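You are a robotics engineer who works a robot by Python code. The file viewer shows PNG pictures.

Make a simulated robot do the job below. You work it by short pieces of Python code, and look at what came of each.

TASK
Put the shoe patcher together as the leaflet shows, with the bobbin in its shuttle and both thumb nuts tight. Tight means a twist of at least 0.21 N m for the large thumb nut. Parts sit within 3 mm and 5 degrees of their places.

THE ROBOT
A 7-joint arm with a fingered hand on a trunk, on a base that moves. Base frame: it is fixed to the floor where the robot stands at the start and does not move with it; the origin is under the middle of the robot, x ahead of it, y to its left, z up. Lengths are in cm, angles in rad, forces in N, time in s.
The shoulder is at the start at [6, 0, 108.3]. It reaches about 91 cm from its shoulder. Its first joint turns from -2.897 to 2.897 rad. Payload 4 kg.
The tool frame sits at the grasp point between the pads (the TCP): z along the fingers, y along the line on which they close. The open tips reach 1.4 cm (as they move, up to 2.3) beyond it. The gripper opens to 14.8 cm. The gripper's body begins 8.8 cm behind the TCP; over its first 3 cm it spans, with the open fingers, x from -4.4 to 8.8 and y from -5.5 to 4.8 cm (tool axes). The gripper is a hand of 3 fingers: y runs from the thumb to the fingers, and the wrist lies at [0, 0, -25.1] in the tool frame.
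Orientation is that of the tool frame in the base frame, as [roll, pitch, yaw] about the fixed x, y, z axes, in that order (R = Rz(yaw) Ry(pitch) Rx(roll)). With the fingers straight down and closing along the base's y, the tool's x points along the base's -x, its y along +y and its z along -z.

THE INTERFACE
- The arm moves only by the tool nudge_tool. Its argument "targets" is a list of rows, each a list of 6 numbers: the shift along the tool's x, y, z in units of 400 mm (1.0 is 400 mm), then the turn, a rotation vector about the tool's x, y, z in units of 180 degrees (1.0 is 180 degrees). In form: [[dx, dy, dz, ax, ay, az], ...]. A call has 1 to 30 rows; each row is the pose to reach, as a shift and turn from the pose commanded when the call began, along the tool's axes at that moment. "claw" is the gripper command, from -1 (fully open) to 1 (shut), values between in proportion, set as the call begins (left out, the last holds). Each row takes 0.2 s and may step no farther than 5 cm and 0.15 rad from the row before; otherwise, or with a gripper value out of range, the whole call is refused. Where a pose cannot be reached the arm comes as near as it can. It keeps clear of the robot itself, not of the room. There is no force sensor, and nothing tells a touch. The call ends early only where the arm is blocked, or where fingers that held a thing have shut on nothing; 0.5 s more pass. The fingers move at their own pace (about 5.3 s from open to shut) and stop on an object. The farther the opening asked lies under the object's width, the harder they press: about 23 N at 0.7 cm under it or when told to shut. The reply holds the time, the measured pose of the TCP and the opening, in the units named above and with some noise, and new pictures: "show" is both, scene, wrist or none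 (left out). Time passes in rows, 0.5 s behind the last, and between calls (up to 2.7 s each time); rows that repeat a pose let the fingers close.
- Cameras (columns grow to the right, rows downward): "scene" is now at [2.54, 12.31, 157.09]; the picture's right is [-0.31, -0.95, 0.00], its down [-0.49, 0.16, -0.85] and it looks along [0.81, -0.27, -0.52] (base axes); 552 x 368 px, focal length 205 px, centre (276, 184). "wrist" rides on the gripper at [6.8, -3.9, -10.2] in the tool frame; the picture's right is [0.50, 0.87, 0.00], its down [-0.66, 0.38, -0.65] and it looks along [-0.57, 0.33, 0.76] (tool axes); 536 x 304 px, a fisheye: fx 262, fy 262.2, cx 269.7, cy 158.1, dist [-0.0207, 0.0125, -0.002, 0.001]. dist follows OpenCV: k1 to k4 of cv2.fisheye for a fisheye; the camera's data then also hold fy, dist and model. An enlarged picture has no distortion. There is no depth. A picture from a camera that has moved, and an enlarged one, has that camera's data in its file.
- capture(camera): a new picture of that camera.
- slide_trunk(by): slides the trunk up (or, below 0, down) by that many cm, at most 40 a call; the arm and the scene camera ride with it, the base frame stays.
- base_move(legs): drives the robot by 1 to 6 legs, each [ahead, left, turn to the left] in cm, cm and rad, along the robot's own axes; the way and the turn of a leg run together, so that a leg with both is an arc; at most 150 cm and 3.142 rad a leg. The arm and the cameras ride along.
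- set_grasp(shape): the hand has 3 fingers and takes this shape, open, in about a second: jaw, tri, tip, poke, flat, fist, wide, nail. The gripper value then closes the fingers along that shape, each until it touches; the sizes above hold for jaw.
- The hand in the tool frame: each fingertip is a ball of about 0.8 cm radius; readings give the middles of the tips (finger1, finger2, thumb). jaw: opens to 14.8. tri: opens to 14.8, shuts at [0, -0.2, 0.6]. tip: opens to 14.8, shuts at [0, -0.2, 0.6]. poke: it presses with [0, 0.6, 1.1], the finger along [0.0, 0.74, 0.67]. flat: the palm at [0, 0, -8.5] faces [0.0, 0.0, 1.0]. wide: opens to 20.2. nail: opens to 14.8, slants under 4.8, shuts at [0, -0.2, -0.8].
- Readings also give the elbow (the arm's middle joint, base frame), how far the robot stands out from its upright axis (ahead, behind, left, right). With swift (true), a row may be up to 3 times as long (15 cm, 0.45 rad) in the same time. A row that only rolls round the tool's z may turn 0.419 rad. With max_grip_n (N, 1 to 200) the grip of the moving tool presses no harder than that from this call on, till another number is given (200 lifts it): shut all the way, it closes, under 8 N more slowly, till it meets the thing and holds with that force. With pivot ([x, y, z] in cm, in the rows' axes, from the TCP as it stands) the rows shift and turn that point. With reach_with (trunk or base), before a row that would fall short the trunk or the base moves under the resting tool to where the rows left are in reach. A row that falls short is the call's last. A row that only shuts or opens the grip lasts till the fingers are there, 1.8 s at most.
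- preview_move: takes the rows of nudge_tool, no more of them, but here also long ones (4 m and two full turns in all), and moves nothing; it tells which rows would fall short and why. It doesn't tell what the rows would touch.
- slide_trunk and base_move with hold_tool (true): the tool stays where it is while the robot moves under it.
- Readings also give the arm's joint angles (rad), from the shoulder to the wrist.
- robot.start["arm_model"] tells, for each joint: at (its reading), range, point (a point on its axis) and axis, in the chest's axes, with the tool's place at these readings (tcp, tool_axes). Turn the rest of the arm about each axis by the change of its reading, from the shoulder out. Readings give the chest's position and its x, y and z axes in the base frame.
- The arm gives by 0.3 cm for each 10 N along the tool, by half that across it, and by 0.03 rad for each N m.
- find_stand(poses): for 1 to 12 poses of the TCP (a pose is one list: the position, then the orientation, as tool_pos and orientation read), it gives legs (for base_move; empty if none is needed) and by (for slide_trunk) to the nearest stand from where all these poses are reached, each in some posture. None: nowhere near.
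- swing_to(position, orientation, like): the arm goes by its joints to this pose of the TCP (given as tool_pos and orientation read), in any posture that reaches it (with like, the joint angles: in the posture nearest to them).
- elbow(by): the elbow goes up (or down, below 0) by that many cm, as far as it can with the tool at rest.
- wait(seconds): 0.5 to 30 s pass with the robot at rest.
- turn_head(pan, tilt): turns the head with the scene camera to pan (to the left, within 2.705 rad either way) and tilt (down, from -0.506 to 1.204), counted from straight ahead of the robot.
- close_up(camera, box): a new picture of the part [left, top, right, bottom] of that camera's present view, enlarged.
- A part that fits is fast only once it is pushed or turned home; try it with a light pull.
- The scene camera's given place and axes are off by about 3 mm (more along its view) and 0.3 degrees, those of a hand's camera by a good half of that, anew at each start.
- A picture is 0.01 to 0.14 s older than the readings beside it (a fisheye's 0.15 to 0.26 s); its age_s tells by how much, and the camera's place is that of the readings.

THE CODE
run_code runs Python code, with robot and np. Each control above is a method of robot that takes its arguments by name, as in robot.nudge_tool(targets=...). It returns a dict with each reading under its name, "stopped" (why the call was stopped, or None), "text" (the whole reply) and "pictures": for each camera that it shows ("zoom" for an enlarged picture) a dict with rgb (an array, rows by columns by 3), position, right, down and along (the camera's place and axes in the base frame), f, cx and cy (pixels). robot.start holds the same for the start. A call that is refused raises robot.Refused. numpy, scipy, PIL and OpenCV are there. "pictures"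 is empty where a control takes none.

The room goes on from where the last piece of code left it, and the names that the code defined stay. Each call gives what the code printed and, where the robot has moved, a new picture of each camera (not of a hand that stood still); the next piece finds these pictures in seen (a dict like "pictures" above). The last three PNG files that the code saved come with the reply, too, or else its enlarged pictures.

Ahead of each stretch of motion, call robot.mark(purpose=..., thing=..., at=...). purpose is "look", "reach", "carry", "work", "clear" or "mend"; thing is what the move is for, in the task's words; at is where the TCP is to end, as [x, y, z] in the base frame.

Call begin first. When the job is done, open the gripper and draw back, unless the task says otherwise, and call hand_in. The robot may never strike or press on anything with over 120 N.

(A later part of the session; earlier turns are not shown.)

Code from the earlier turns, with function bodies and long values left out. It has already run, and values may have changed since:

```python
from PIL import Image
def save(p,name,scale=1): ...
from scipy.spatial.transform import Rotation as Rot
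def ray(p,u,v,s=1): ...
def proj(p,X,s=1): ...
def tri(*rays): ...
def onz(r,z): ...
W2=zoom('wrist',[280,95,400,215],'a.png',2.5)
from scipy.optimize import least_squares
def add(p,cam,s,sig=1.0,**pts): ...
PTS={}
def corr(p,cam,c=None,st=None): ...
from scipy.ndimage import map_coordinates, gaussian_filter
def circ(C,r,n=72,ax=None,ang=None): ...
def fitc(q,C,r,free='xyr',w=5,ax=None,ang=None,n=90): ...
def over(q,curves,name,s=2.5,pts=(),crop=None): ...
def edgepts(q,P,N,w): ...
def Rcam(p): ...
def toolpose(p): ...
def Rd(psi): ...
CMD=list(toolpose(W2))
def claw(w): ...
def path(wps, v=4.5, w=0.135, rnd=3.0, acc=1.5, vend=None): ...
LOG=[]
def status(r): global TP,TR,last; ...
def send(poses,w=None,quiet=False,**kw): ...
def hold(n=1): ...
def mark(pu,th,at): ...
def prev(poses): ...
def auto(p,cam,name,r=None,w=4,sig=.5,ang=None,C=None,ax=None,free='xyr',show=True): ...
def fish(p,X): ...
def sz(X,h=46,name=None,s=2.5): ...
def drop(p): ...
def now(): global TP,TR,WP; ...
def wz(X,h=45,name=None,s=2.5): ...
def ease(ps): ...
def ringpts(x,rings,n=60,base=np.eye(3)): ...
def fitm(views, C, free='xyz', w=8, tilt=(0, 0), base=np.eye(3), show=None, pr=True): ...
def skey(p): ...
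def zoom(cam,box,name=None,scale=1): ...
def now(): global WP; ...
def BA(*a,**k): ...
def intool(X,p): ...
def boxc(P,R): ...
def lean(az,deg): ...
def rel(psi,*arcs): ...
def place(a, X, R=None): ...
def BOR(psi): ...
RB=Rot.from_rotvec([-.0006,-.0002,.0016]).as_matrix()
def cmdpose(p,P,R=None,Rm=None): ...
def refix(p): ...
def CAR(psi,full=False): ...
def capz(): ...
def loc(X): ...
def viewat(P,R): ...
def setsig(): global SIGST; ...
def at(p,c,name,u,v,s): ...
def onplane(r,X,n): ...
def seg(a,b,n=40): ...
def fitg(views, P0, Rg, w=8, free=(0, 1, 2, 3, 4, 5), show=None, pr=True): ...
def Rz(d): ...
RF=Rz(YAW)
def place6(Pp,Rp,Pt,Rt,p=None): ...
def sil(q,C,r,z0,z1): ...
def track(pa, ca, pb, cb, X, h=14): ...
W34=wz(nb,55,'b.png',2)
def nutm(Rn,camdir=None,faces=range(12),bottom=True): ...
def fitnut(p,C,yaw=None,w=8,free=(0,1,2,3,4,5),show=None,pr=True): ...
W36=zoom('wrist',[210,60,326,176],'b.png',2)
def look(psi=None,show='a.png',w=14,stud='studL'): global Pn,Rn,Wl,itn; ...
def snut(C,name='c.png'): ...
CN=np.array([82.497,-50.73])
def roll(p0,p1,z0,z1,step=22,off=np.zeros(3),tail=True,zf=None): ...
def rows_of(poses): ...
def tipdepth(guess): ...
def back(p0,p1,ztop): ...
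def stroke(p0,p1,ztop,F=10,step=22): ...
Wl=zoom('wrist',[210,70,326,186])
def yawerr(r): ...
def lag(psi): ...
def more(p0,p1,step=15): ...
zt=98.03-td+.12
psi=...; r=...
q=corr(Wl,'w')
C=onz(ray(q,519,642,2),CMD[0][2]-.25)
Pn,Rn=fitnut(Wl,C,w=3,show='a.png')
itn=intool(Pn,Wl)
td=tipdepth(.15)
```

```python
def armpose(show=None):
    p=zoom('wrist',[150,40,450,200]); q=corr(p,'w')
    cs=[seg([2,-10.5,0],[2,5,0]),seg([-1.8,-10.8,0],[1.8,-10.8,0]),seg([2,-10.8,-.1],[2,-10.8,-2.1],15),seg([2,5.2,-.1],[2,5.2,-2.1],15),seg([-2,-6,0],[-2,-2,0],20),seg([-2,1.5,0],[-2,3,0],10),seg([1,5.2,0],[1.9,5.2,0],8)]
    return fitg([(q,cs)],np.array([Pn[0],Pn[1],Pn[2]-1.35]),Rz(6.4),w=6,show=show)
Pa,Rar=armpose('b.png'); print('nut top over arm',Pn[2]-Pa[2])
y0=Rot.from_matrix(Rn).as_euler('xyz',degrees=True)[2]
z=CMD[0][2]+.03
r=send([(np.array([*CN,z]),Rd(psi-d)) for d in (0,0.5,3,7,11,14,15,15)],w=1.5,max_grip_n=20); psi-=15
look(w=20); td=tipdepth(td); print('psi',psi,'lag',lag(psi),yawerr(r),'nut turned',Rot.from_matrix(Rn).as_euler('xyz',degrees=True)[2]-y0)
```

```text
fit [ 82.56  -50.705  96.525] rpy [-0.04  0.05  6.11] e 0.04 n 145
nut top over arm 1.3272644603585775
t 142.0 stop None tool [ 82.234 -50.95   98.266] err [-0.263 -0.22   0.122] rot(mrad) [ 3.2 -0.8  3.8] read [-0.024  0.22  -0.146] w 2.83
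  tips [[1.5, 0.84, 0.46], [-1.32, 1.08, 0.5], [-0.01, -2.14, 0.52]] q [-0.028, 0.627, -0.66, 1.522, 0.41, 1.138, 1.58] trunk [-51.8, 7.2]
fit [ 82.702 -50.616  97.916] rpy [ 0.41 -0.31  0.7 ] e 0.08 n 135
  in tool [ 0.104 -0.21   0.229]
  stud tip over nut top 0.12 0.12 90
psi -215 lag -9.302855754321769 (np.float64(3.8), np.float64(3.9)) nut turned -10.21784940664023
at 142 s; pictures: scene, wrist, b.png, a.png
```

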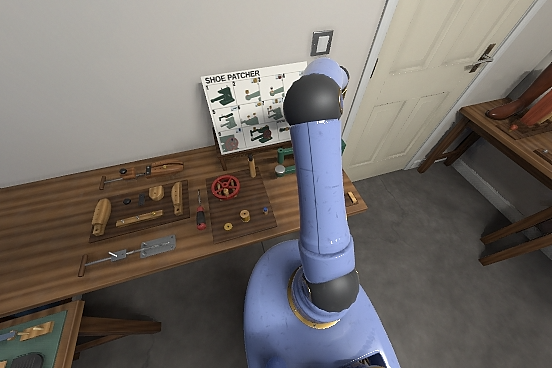

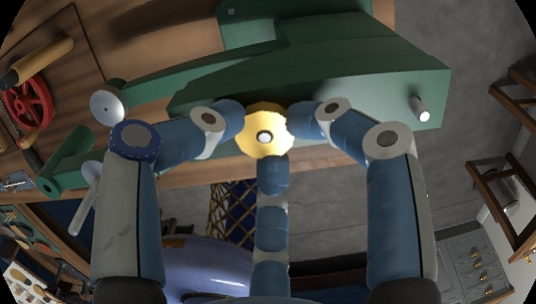

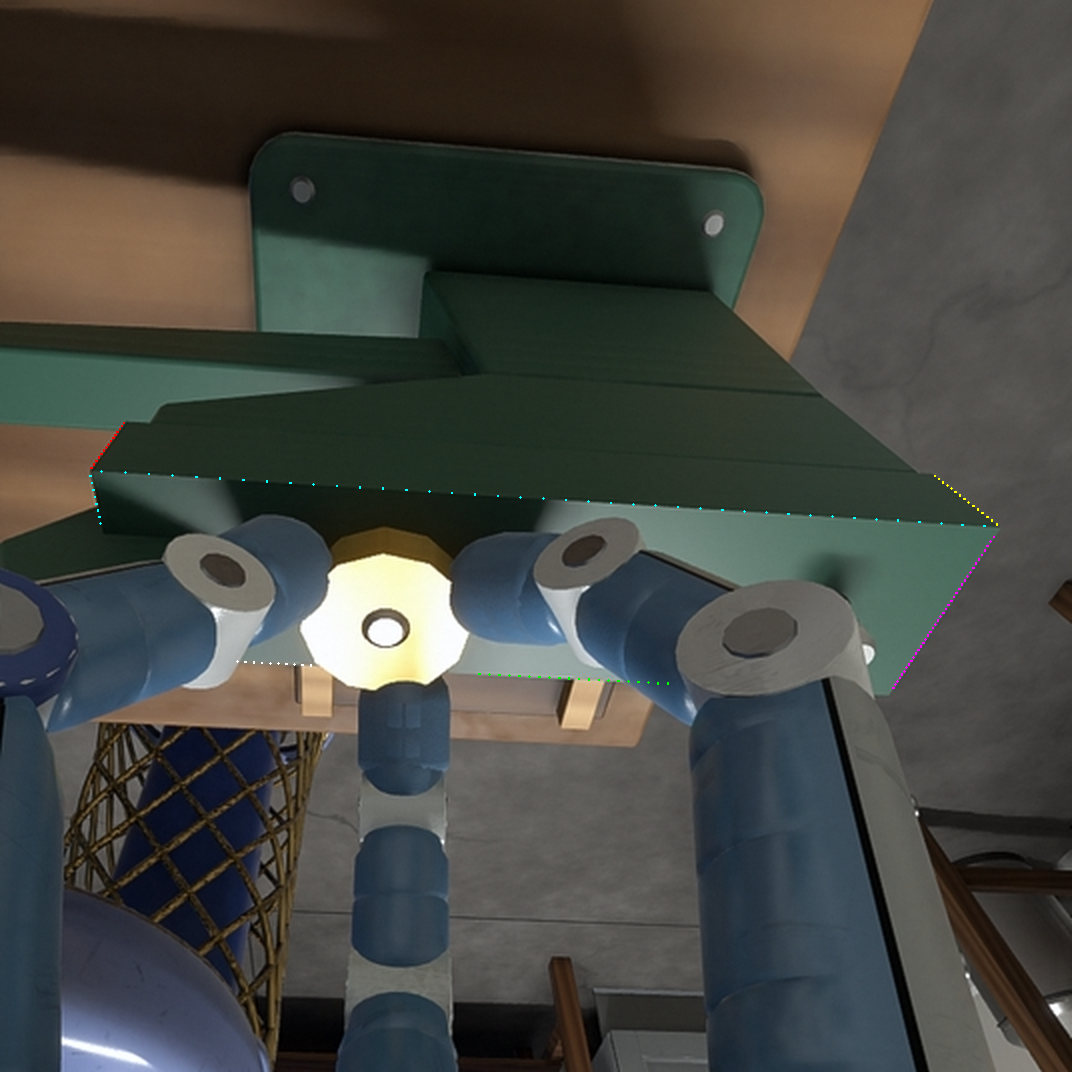

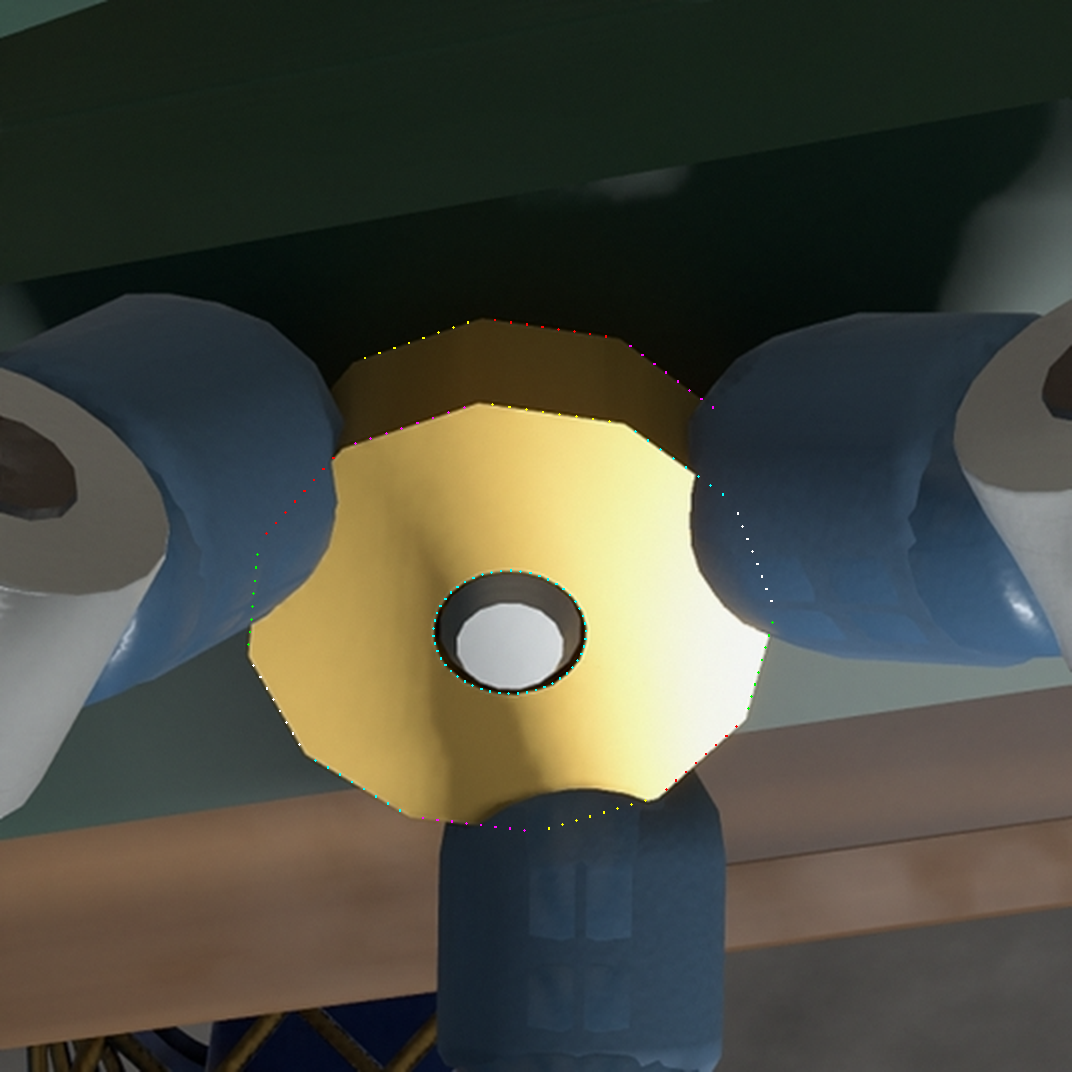

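```python
def nyaw(): return Rot.from_matrix(Rn).as_euler('xyz',degrees=True)[2]
def twist(d,F=200):
    global psi,td,r
    y0=nyaw(); z=CMD[0][2]; n=max(3,int(np.ceil(d/5)))
    fs=[(1-np.cos(np.pi*k/(n+1)))/2 for k in range(1,n+2)]+[1]
    r=send([(np.array([*CN,z]),Rd(psi-d*f)) for f in fs],w=1.2,max_grip_n=F); psi-=d
    look(w=20); td=tipdepth(td); print('psi',psi,'lag',lag(psi),yawerr(r),'nut turned',(y0-nyaw()+2)%30-2)
twist(22)
```

```text
t 143.7 stop None tool [ 82.73  -50.736  98.187] err [ 0.233 -0.006  0.043] rot(mrad) [ 0.7 -9.4 -2.6] read [0.21  0.026 0.023] w 2.39
  tips [[1.49, 0.87, 0.37], [-0.92, -1.28, -0.39], [0.06, -1.64, 0.35]] q [-0.08, 0.654, -0.742, 1.513, 0.473, 1.15, 1.934] trunk [-51.8, 7.2]
fit [ 82.754 -50.366  97.98 ] rpy [-0.97  2.35  9.81] e 0.64 n 31
  in tool [-0.167 -0.413  0.166]
  stud tip over nut top -0.005 1.09 7
psi -237 lag -8.19381825209021 (np.float64(-2.6), np.float64(-6.1)) nut turned 20.890962497768463
at 144 s; pictures: scene, wrist, a.png
```

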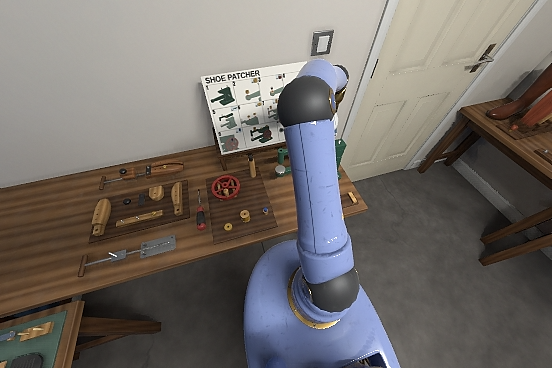

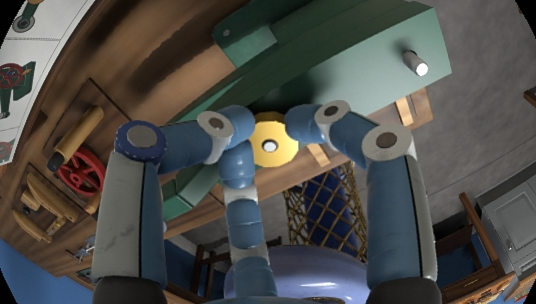

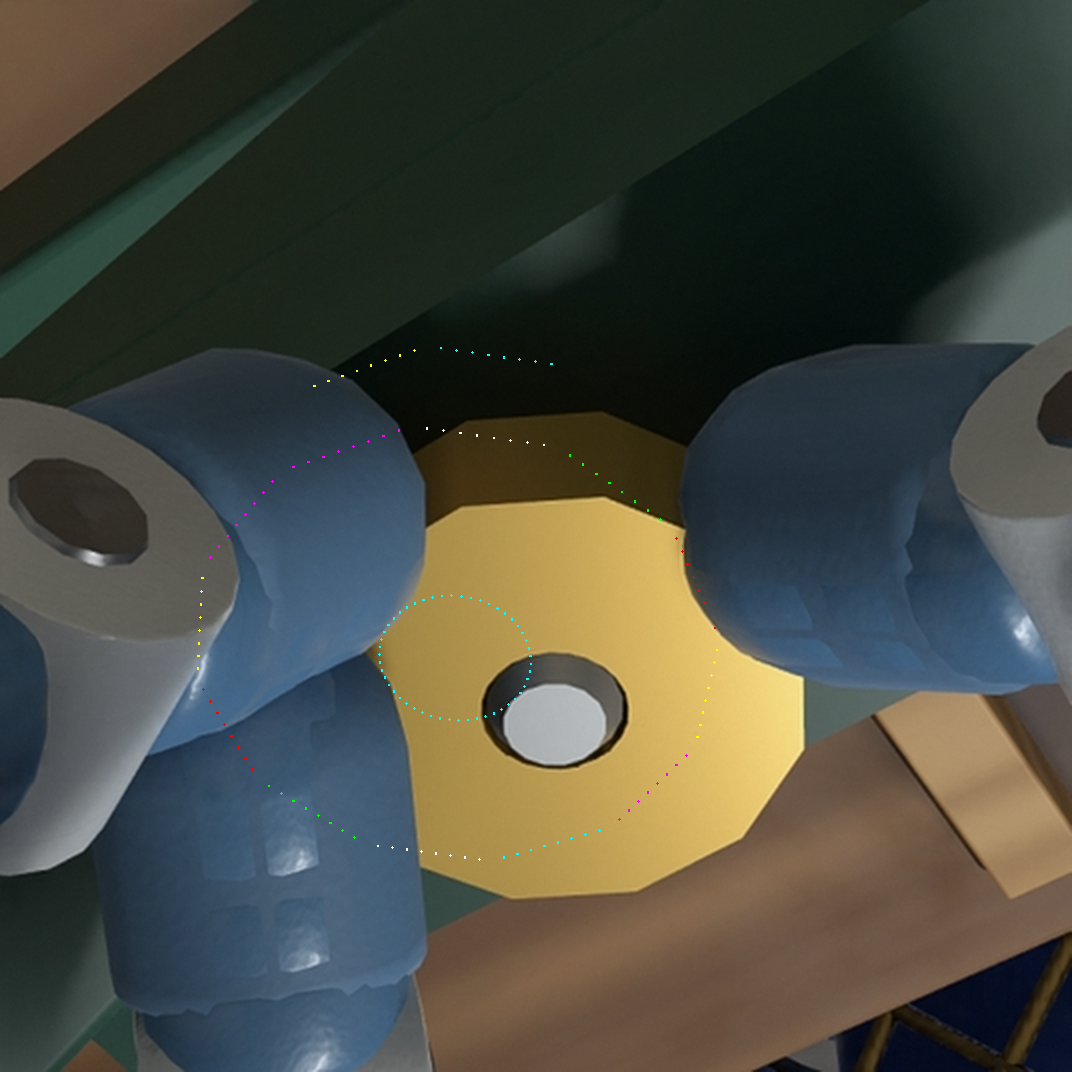

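```python
mark('mend','thumb nut',[*CN,98.2])
r=send([(np.array([*CN,z]),Rd(psi)) for z in (98.2,98.25,98.25,98.25)],w=3.7,max_grip_n=15)
itn=np.array([0,0,.35]); look(w=22); td=tipdepth(.12); print(nyaw(),lag(psi),yawerr(r))
```

```text
t 145.5 stop None tool [ 82.3   -50.719  98.312] err [-0.197  0.011  0.062] rot(mrad) [ 1.3 -4.6  0.1] read [ 0.19   0.099 -0.142] w 3.84
  tips [[2.22, 1.37, 0.43], [-2.37, 1.33, 0.61], [-0.01, -2.73, 0.56]] q [-0.08, 0.649, -0.742, 1.52, 0.468, 1.152, 1.93] trunk [-51.8, 7.2]
fit [ 82.513 -50.734  97.958] rpy [-0.07 -0.15 22.65] e 0.09 n 170
  in tool [ 0.012 -0.01   0.292]
  stud tip over nut top 0.106 0.11 89
22.65076598754922 4.650765987549221 (np.float64(0.1), np.float64(-1.2))
at 146 s; pictures: scene, wrist, a.png
```

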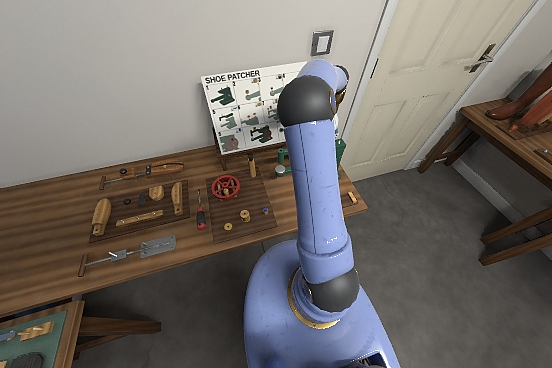

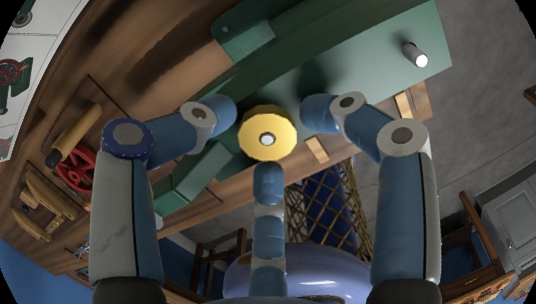

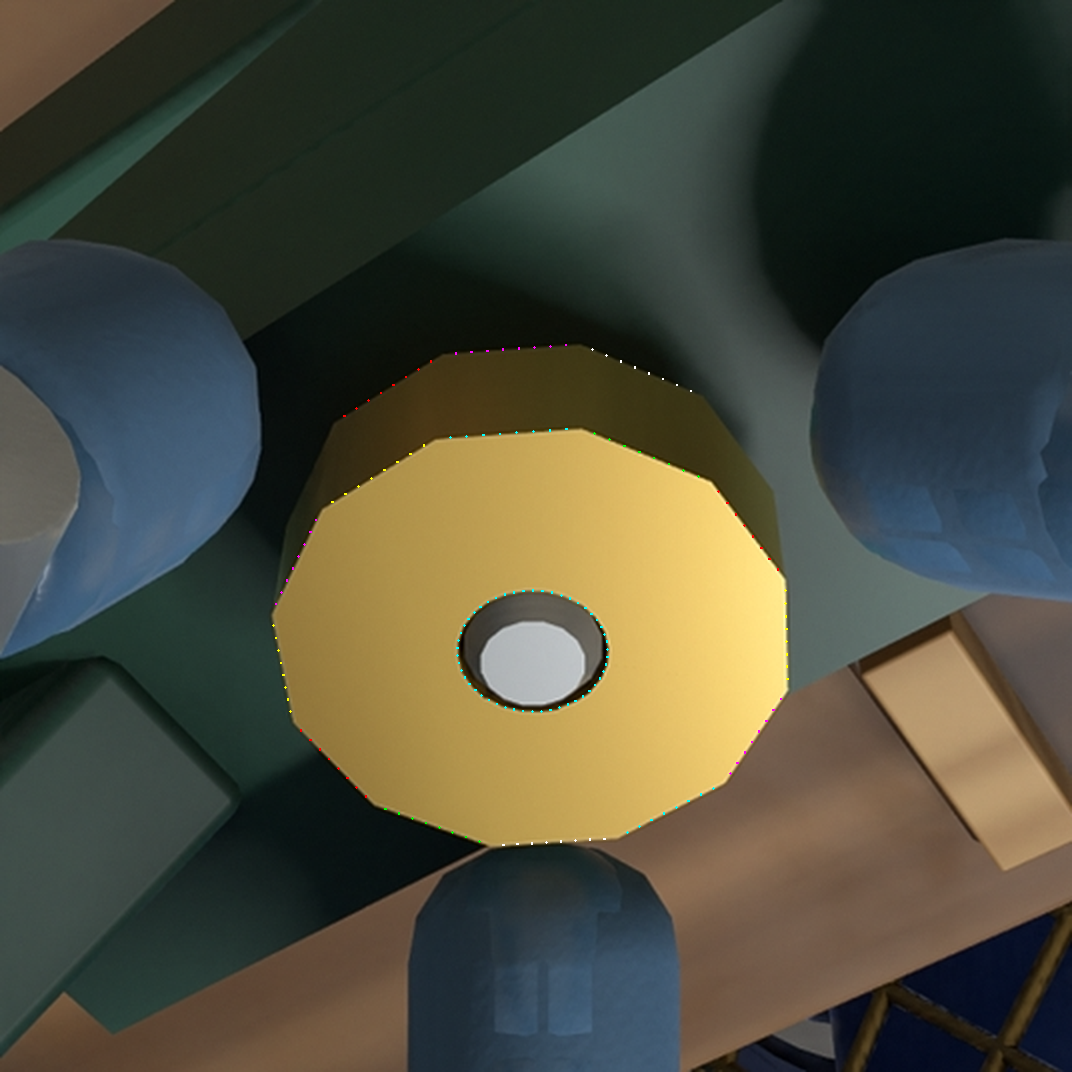

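```python
def rect(p,P,R,n=240):
    q=corr(p,'w'); g=np.linspace(-1.5,1.5,n); X,Y=np.meshgrid(g,g); uv=proj(q,P+np.stack([X,Y,0*X],-1)@R.T)
    I=map_coordinates(p['rgb'].astype(float).mean(2),[uv[...,1]-.5,uv[...,0]-.5],order=1); rr=np.hypot(X,Y); M=((rr>.55)&(rr<1.15)).astype(float)
    L=np.log(I+1); f=lambda s:gaussian_filter(L*M,s)/np.maximum(gaussian_filter(M,s),1e-6)
    return (f(1.5)-f(6))*((rr>.6)&(rr<1.1))
P36,R36=fitnut(W36,np.array([82.497,-50.674,102.54]),pr=False); P34,R34=fitnut(W34,PTS['nutB'],pr=False)
A=rect(W34,P34,R34); B=rect(W36,P36,R36); ims=[A,B,rect(Wl,Pn,Rn)]
def cc(a,b): return round(float((a*b).sum()/np.sqrt((a*a).sum()*(b*b).sum())),2)
print([cc(A,rect(W36,P36,R36@Rz(30*k))) for k in range(12)])
print([cc(A,rect(Wl,Pn,Rn@Rz(30*k))) for k in range(12)])
print([cc(B,rect(Wl,Pn,Rn@Rz(30*k))) for k in range(12)])
Image.fromarray(np.clip(128+np.hstack(ims)*12000,0,255).astype('uint8')).resize((1440,480)).save('a.png')
p=zoom('wrist',[150,0,460,220]); q=corr(p,'w')
cs=[seg([2,-10.5,0],[2,1,0]),seg([-1.8,-10.8,0],[1.8,-10.8,0]),seg([2,-10.8,-.1],[2,-10.8,-2.1],15),seg([-2,-10.5,0],[-2,-6.5,0],20),seg([-2,-3,0],[-2,-1,0],10),seg([-2,1.5,0],[-2,3,0],10)]
Pa,Rar=fitg([(q,cs)],np.array([Pn[0],Pn[1]-.05,Pn[2]-1.35]),Rz(6.3),w=6,show='b.png'); print(Pn-Pa)
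```

```text
[0.03, -0.01, 0.05, -0.02, -0.02, -0.01, -0.02, 0.08, 0.04, 0.05, -0.05, -0.04]
[0.1, 0.14, 0.19, 0.15, 0.09, -0.01, -0.11, -0.15, -0.14, -0.1, -0.06, 0.05]
[-0.09, -0.09, -0.07, 0.0, 0.06, 0.06, 0.09, 0.08, 0.08, -0.0, -0.02, -0.08]
fit [ 82.502 -50.782  96.63 ] rpy [-0.11 -0.02  6.46] e 0.06 n 130
[0.011 0.048 1.329]
at 146 s; pictures: a.png, b.png
```

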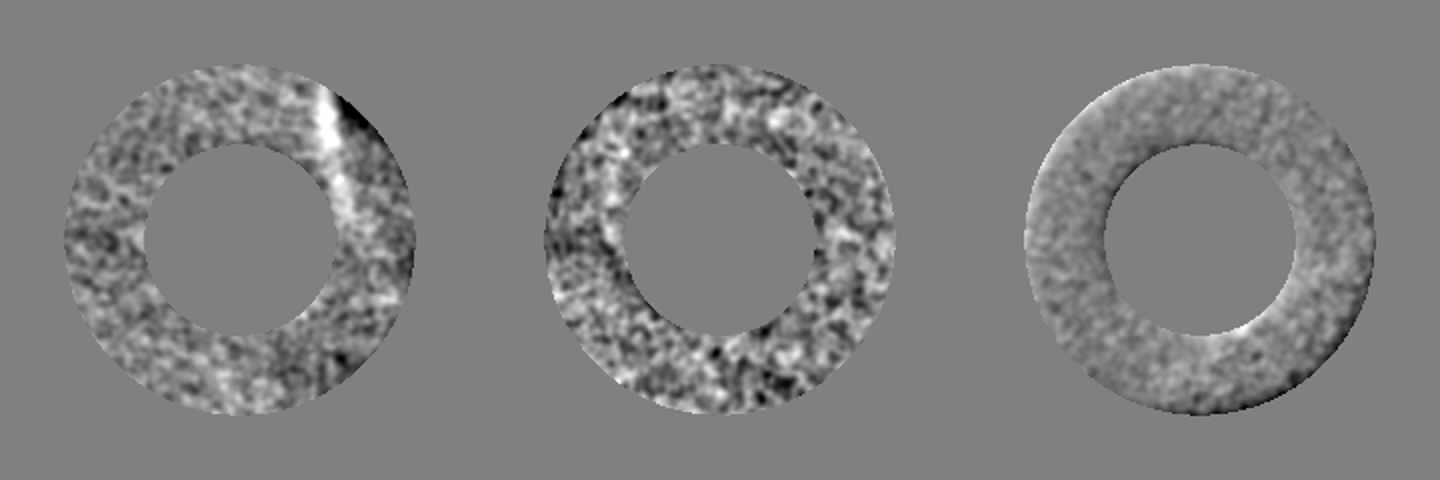

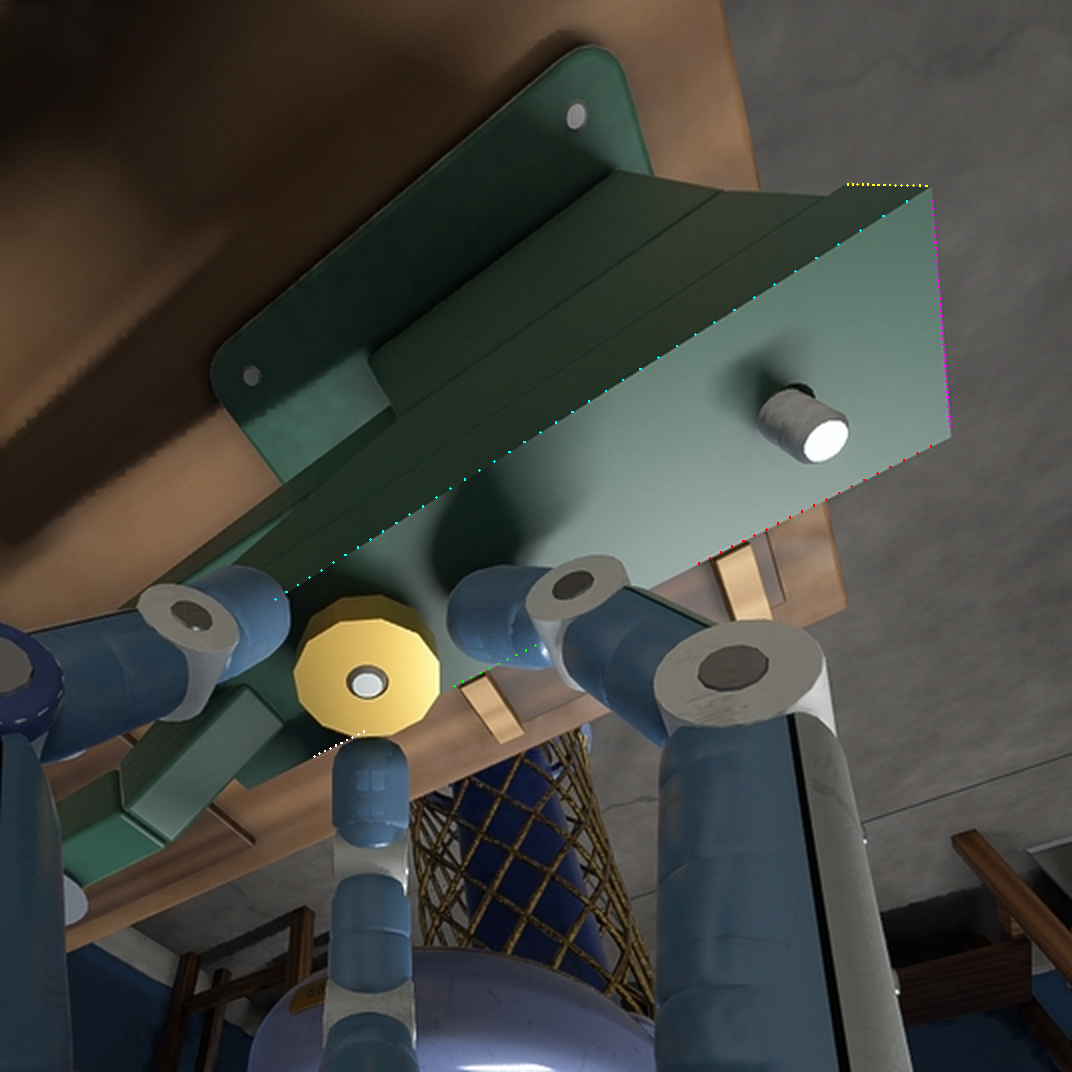

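```python
def mirror(X): d=RF.T@(X-PTS['studL']); d[0]*=-1; return PTS['studL']+RF@d
LM={'studL':PTS['studL'].copy(),'studR':PTS['studL']+RF@[0,-8.5,0],'BL':mirror(PTS['scrFL']),'BR':mirror(PTS['scrFR']),'FL':PTS['scrFL'].copy(),'FR':PTS['scrFR'].copy()}
def handerr(names=('studL','studR','BL','BR')):
    q0=corr(Wl,'w'); sh=(Pn+Rn@[0,0,td])-LM[names[0]]; D=[]
    for n in names:
        u,v=fish(q0,LM[n])
        if not(10<u<526 and 6<v<298): continue
        q=corr(Wl if n==names[0] else wz(LM[n],28),'w'); f,e,k=fitc(q,LM[n]+sh,.298,'xy',w=3 if n==names[0] else (9 if n[0]=='s' else 5))
        if e<.3 and k>60: D.append((n,(f[:3]-q['position'])/np.linalg.norm(f[:3]-q['position'])))
    def res(x):
        out=[]
        for n,d in D: t=LM[n]-q0['position']-x[:3]; out+=list((Rot.from_rotvec(x[3:]).apply(d)-t/np.linalg.norm(t))/.0002)
        return np.r_[out,(x[:3]+sh)/.03,x[3:]/.002]
    s=least_squares(res,np.r_[-sh,0,0,0]); Rt=Rot.from_rotvec(s.x[3:]).as_matrix()@RB@TR
    e=Rot.from_matrix(Rt@CMD[1].T).as_rotvec()*1000
    print('  hand by picture: shift',(-sh).round(2),'rot mrad',e.round(1),[n for n,_ in D],'cost',round(s.cost,1)); return e
handerr()
def twist(d,F,z=None,w=1.9,c=(0,0)):
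    global psi,td,r
    y0=nyaw(); z=CMD[0][2] if z is None else z; n=max(2,int(np.ceil(d/6)))
    fs=[(1-np.cos(np.pi*k/(n+1)))/2 for k in range(1,n+2)]+[1]
    r=send([(np.array([*(CN+c),z]),Rd(psi-d*f)) for f in fs],w=w,max_grip_n=F); psi-=d
    look(w=20); td=tipdepth(td); t=(y0-nyaw()+3)%30-3; print('psi',psi,'lag',round(lag(psi),1),yawerr(r),'nut turned',round(t,1)); handerr(NAMES); return t
NAMES=('studL','studR','BL','BR')
mark('work','thumb nut',[*CN,98.12])
twist(0,12,z=98.12)
for i in range(5):
    if twist(14,12)<10: break
```

```text
hand by picture: shift [-0.01 -0.02 -0.04] rot mrad [ 1.2 -6.3  2.1] ['studL', 'studR', 'BL'] cost 1.4
t 146.8 stop None tool [ 82.3   -50.736  98.257] err [-0.197 -0.006  0.137] rot(mrad) [ 2.6 -4.6  0.2] read [ 0.24   0.076 -0.137] w 2.81
  tips [[1.78, 1.03, 0.47], [-1.66, 0.97, 0.49], [0.01, -2.13, 0.51]] q [-0.08, 0.651, -0.74, 1.52, 0.468, 1.15, 1.93] trunk [-51.8, 7.2]
fit [ 82.495 -50.725  97.894] rpy [-0.06 -0.23 22.69] e 0.1 n 151
  in tool [-0.005 -0.     0.226]
  stud tip over nut top 0.121 0.13 88
psi -237 lag 4.7 (np.float64(0.2), np.float64(-1.2)) nut turned -0.0
  hand by picture: shift [ 0.01 -0.03  0.01] rot mrad [ 1.3 -5.9  2.6] ['studL', 'studR', 'BL'] cost 1.5
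t 148.3 stop None tool [ 82.371 -50.725  98.123] err [-0.126  0.005  0.003] rot(mrad) [ 1.3 -4.   6.8] read [ 0.189  0.045 -0.023] w 2.79
  tips [[1.77, 0.8, 0.57], [-1.59, 1.14, 0.52], [0.02, -1.9, 0.53]] q [-0.124, 0.679, -0.819, 1.522, 0.525, 1.168, 2.128] trunk [-51.8, 7.2]
fit [ 82.466 -50.702  97.93 ] rpy [-0.1  -0.15 22.69] e 0.09 n 143
  in tool [-0.037  0.02   0.19 ]
  stud tip over nut top 0.121 0.11 85
psi -251 lag -11.3 (np.float64(6.8), np.float64(4.2)) nut turned -0.0
  hand by picture: shift [ 0.04 -0.05 -0.02] rot mrad [ 0.3 -4.3  8.4] ['studL', 'studR'] cost 0.8
at 148 s; pictures: scene, wrist, a.png
```

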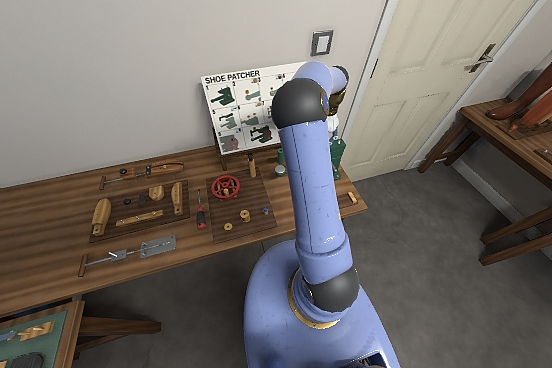

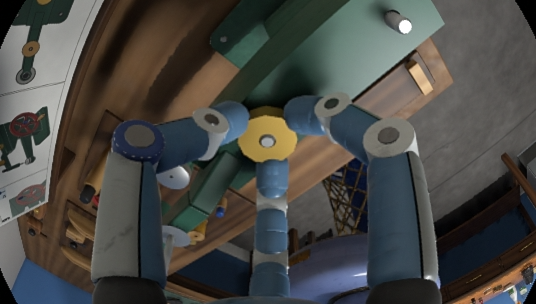

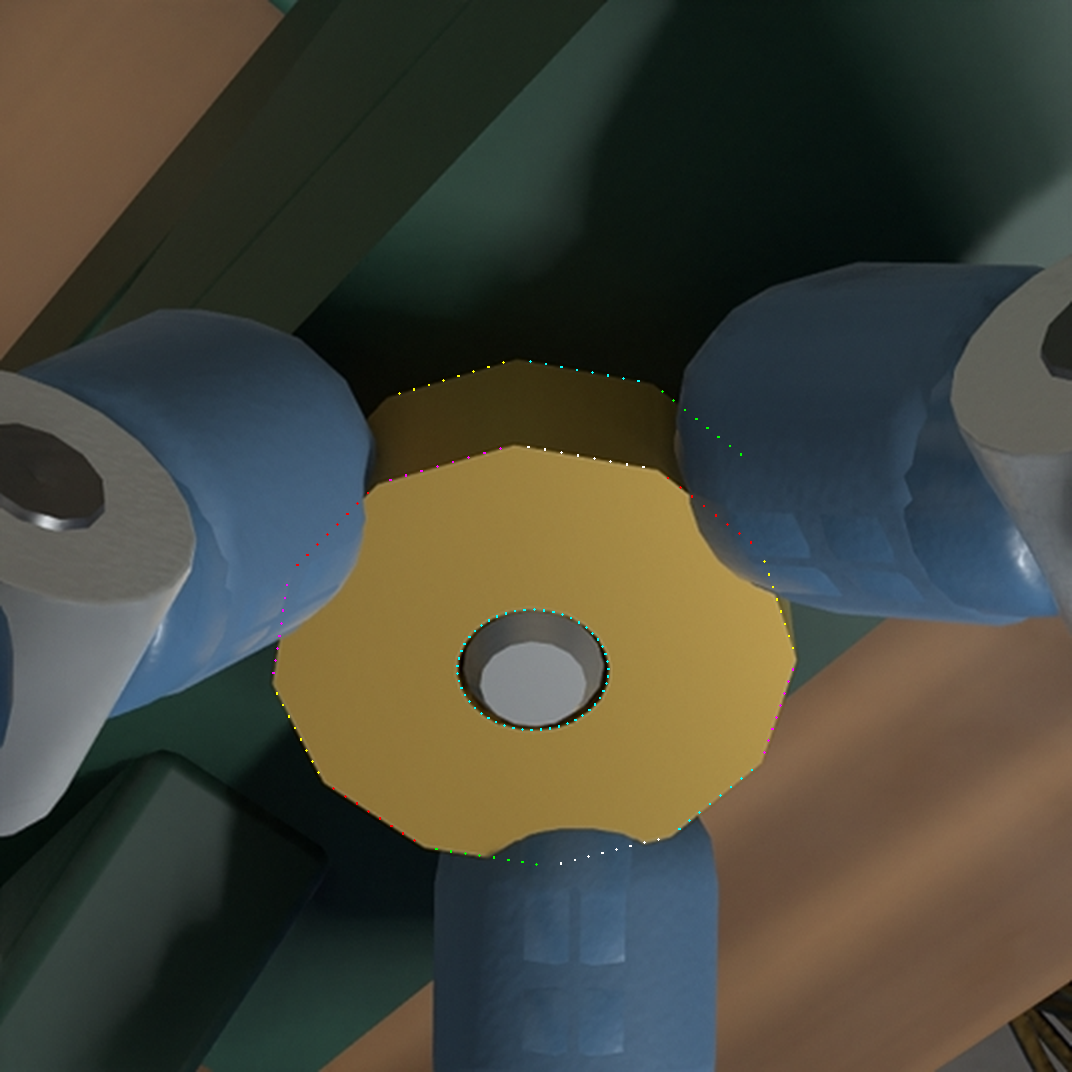

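```python
t=twist(8,17)
```

```text
t 149.3 stop None tool [ 82.303 -50.673  98.155] err [-0.194  0.057  0.035] rot(mrad) [ 1.7 -2.9  8.1] read [0.077 0.073 0.005] w 2.69
  tips [[1.36, 1.24, 0.33], [-1.39, 1.2, 0.51], [0.03, -2.05, 0.49]] q [-0.143, 0.689, -0.848, 1.525, 0.545, 1.175, 2.251] trunk [-51.8, 7.2]
fit [ 82.563 -50.757  97.916] rpy [-0.03 -0.2  21.74] e 0.09 n 146
  in tool [ 0.04  -0.059  0.204]
  stud tip over nut top 0.121 0.11 86
psi -259 lag -4.3 (np.float64(8.1), np.float64(5.8)) nut turned 1.0
  hand by picture: shift [-0.06  0.   -0.01] rot mrad [ 1.8 -3.7 10. ] ['studL', 'BL'] cost 0.2
at 149 s; pictures: scene, wrist, a.png
```

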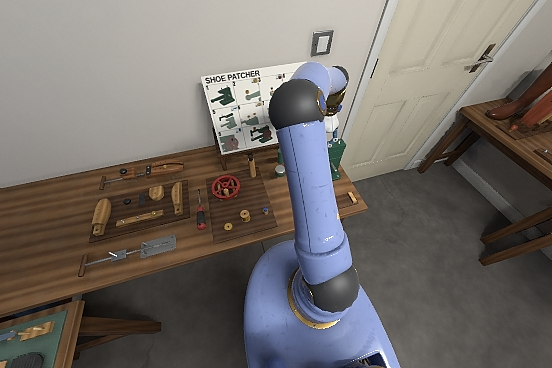

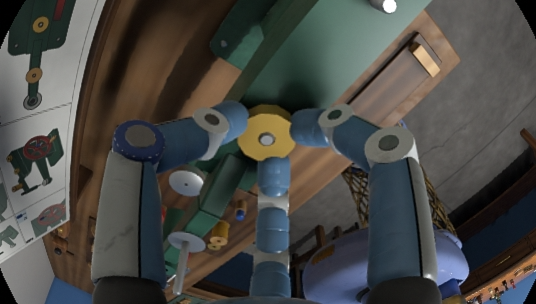

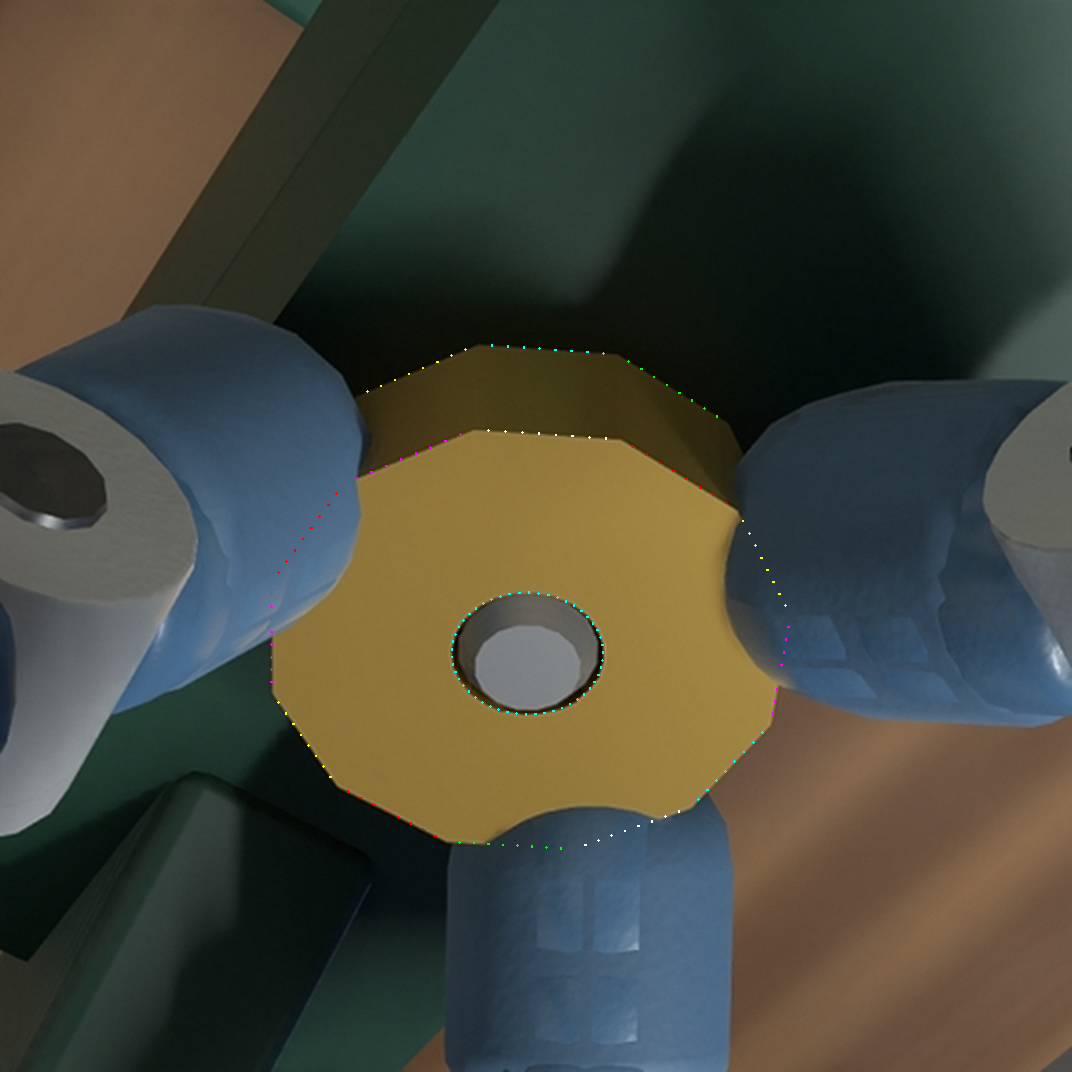

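```python
twist(0,17,z=98.08,w=3.6)
twist(0,21,z=98.04)
t=twist(16,21)
```

```text
t 151.6 stop None tool [ 82.416 -50.695  98.2  ] err [-0.081  0.035  0.12 ] rot(mrad) [ 0.4 -2.4  0. ] read [ 0.154  0.085 -0.05 ] w 3.52
  tips [[2.25, 1.3, 0.64], [-2.27, 1.3, 0.67], [-0.02, -2.6, 0.49]] q [-0.143, 0.693, -0.848, 1.52, 0.546, 1.178, 2.26] trunk [-51.8, 7.2]
fit [ 82.492 -50.741  97.869] rpy [-0.09 -0.12 22.55] e 0.09 n 170
  in tool [0.01  0.008 0.211]
  stud tip over nut top 0.117 0.13 86
psi -259 lag -3.5 (np.float64(0.0), np.float64(0.8)) nut turned -0.8
  hand by picture: shift [ 0.02 -0.01  0.04] rot mrad [-0.  -4.1  1.6] ['studL', 'BL'] cost 0.5
t 153.1 stop None tool [ 82.355 -50.705  98.111] err [-0.142  0.025  0.071] rot(mrad) [ 1.7 -1.8  2.6] read [0.155 0.155 0.039] w 2.71
  tips [[1.58, 1.0, 0.51], [-1.62, 1.12, 0.53], [0.02, -1.88, 0.59]] q [-0.141, 0.693, -0.848, 1.522, 0.548, 1.176, 2.258] trunk [-51.8, 7.2]
fit [ 82.505 -50.746  97.896] rpy [-0.06 -0.18 22.68] e 0.1 n 152
  in tool [ 0.017 -0.005  0.144]
  stud tip over nut top 0.118 0.13 86
psi -259 lag -3.3 (np.float64(2.6), np.float64(2.8)) nut turned -0.1
  hand by picture: shift [ 0.   -0.01  0.02] rot mrad [ 0.5 -4.3  3.8] ['studL', 'BL'] cost 1.4
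t 154.4 stop None tool [ 82.398 -50.441  98.137] err [-0.099  0.289  0.097] rot(mrad) [-1.3 -7.2  7.8] read [0.182 0.001 0.023] w 2.64
  tips [[2.0, 0.75, 0.5], [-1.52, 0.76, 0.31], [-0.02, -1.79, 0.51]] q [-0.176, 0.714, -0.904, 1.525, 0.592, 1.189, 2.505] trunk [-51.8, 7.2]
fit [ 82.422 -50.95   97.894] rpy [-0.25 -0.12 22.55] e 0.1 n 136
  in tool [0.225 0.059 0.146]
  stud tip over nut top 0.117 0.12 84
psi -275 lag 12.5 (np.float64(7.8), np.float64(6.1)) nut turned 0.1
  hand by picture: shift [0.08 0.2  0.02] rot mrad [-0.2 -9.2 10.1] ['studL', 'BL'] cost 1.2
at 154 s; pictures: scene, wrist, a.png
```

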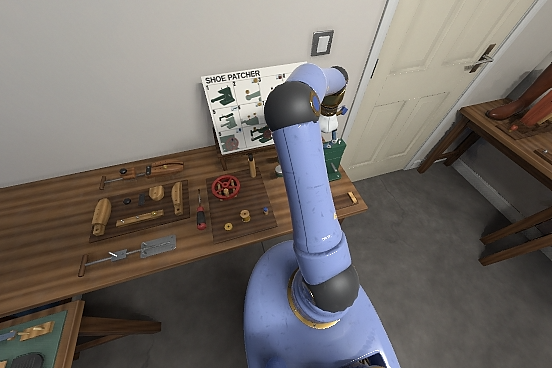

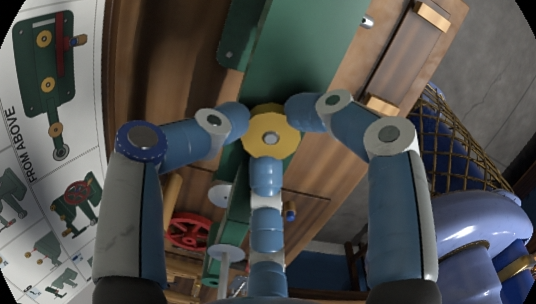

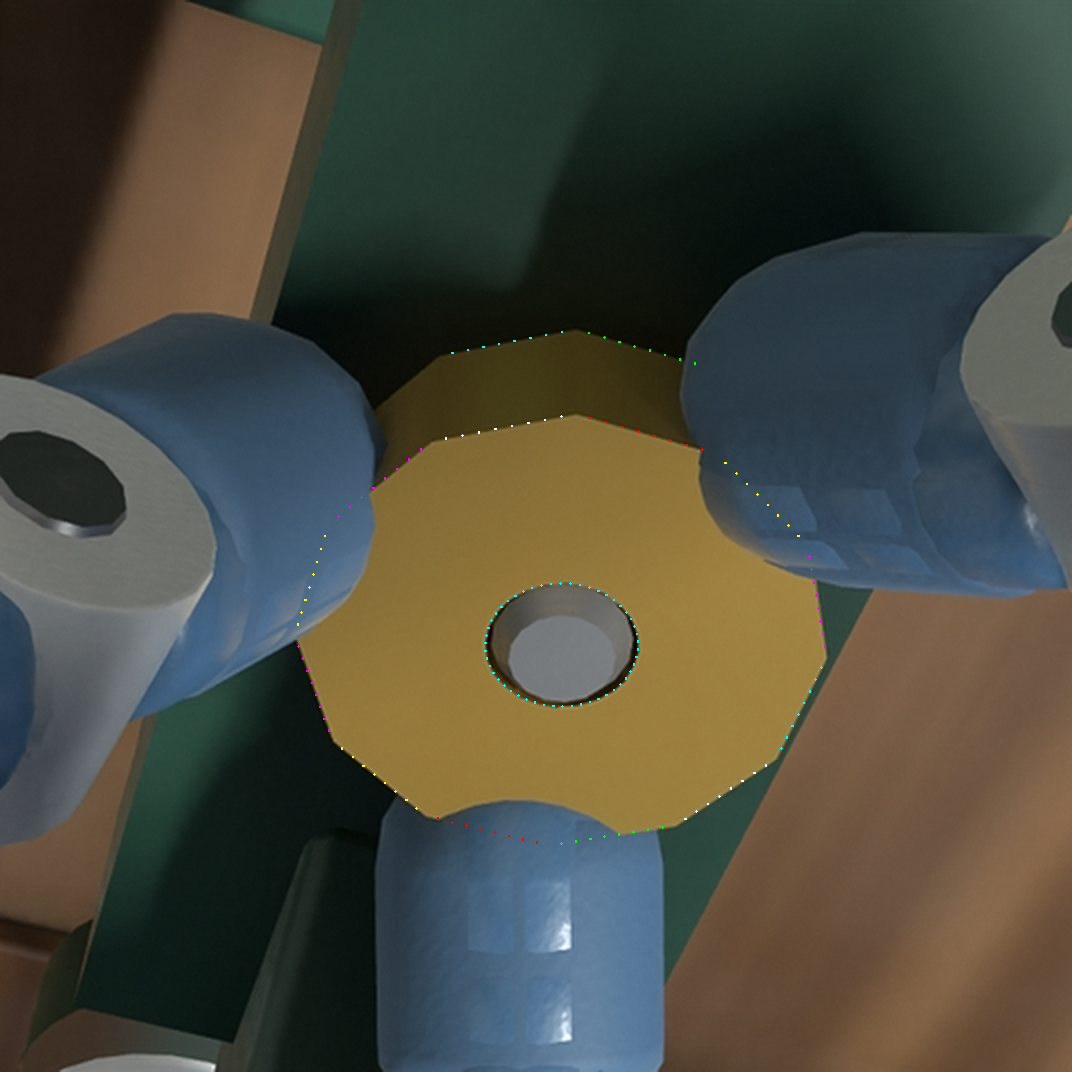

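```python
_,RA=fitnut(W2,PTS['nutA'],w=3,free=(0,1,5)); nyA=Rot.from_matrix(RA).as_euler('xyz',degrees=True)[2]
pA=(nyA+15+15)%30-15-30; print(pA)
na=PTS['nutA']; gn=np.array([na[0],na[1],80.26])
mark('clear','thumb nut',[*CN,103])
r=send([(np.array([*CN,z]),CMD[1]) for z in (98.08,98.2)],w=3.9)
mark('reach','thumb nut',gn)
ps=ease(path([([*CN,104],Rd(-272)),([76,-48.5,104],Rd(-250)),([68,-36,102],Rd(-190)),([65,-22,96.5],Rd(-115)),(gn+[0,0,11],Rd(pA-10)),(gn+[0,0,3.5],Rd(pA))],v=4,w=.33,acc=1.3,rnd=3)); prev(ps)
r=send(ps,w=4.2)
now(); W40=wz(na,55); auto(W40,'w','nutA',w=14); Pn,Rn=fitnut(W40,PTS['nutA'],w=14,show='a.png')
S23=sz(PTS['studL']+[0,0,-2],h=30,name='c.png',s=2)
```

```text
fit [ 63.195 -11.13   79.989] rpy [ 0.    0.   17.65] e 0.11 n 162
-27.351239069295097
t 156.1 stop None tool [ 82.201 -50.692  98.281] err [-0.296  0.038  0.081] rot(mrad) [ 0.9 -7.7 -0.2] read [0.239 0.132 0.099] w 3.97
  tips [[2.37, 1.42, 0.57], [-2.35, 1.27, 0.59], [-0.01, -2.78, 0.54]] q [-0.175, 0.71, -0.908, 1.525, 0.59, 1.192, 2.508] trunk [-51.8, 7.2]
22 every row is in reach
fingertips at the last pose, as now bent (base frame): [[61.8, -8.7, 83.2], [66.0, -11.0, 83.2], [62.0, -13.5, 83.2]]
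Traceback (most recent call last):
  File "code71", line 8, in <module>
    r=send(ps,w=4.2)
  File "code12", line 55, in send
    r=robot.nudge_tool(targets=rows_of(ps),show='wrist',**kw)
Refused: row 4 steps farther than a row can; nothing moved
at 156 s; pictures: scene, wrist
```

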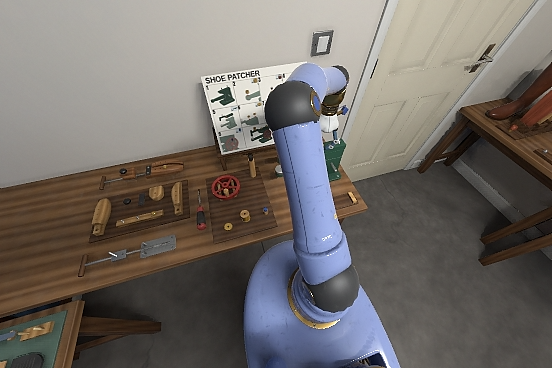

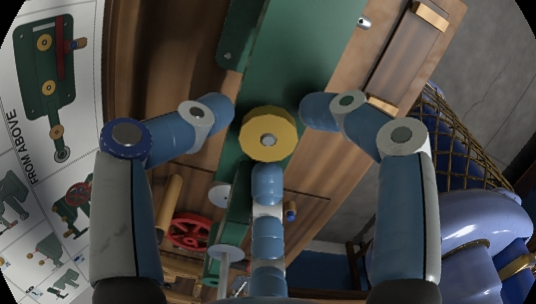

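```python
pA-=120
ps=ease(path([([*CN,104],Rd(-268)),([76,-48.5,104],Rd(-255)),([68,-36,102],Rd(-226)),([65,-22,96.5],Rd(-195)),(gn+[0,0,11],Rd(pA-16)),(gn+[0,0,3.5],Rd(pA))],v=4,w=.145,acc=1.3,rnd=3)); prev(ps)
r=send(ps,w=4.2)
now(); W40=wz(na,55); auto(W40,'w','nutA',w=14); Pn,Rn=fitnut(W40,PTS['nutA'],w=14,show='a.png')
S23=sz(PTS['studL']+[0,0,-2],h=30,name='c.png',s=2)
```

```text
22 every row is in reach
fingertips at the last pose, as now bent (base frame): [[66.0, -10.9, 83.2], [61.9, -13.4, 83.2], [61.7, -8.7, 83.2]]
t 160.5 stop None tool [ 63.003 -11.158  83.68 ] err [-0.195 -0.031 -0.08 ] rot(mrad) [-0.9 -1.7 -1.8] read [0.217 0.178 0.09 ] w 4.16
  tips [[2.47, 1.36, 0.61], [-2.53, 1.4, 0.57], [-0.08, -2.91, 0.52]] q [-0.831, 0.538, -0.284, 2.138, 0.3, 0.503, 1.44] trunk [-51.8, 7.2]
nutA [ 63.23  -11.152  79.989   0.427] 0.07 90 
fit [ 63.218 -11.172  79.948] rpy [ 0.16 -0.18 17.68] e 0.07 n 170
at 161 s; pictures: scene, wrist, a.png, c.png
```

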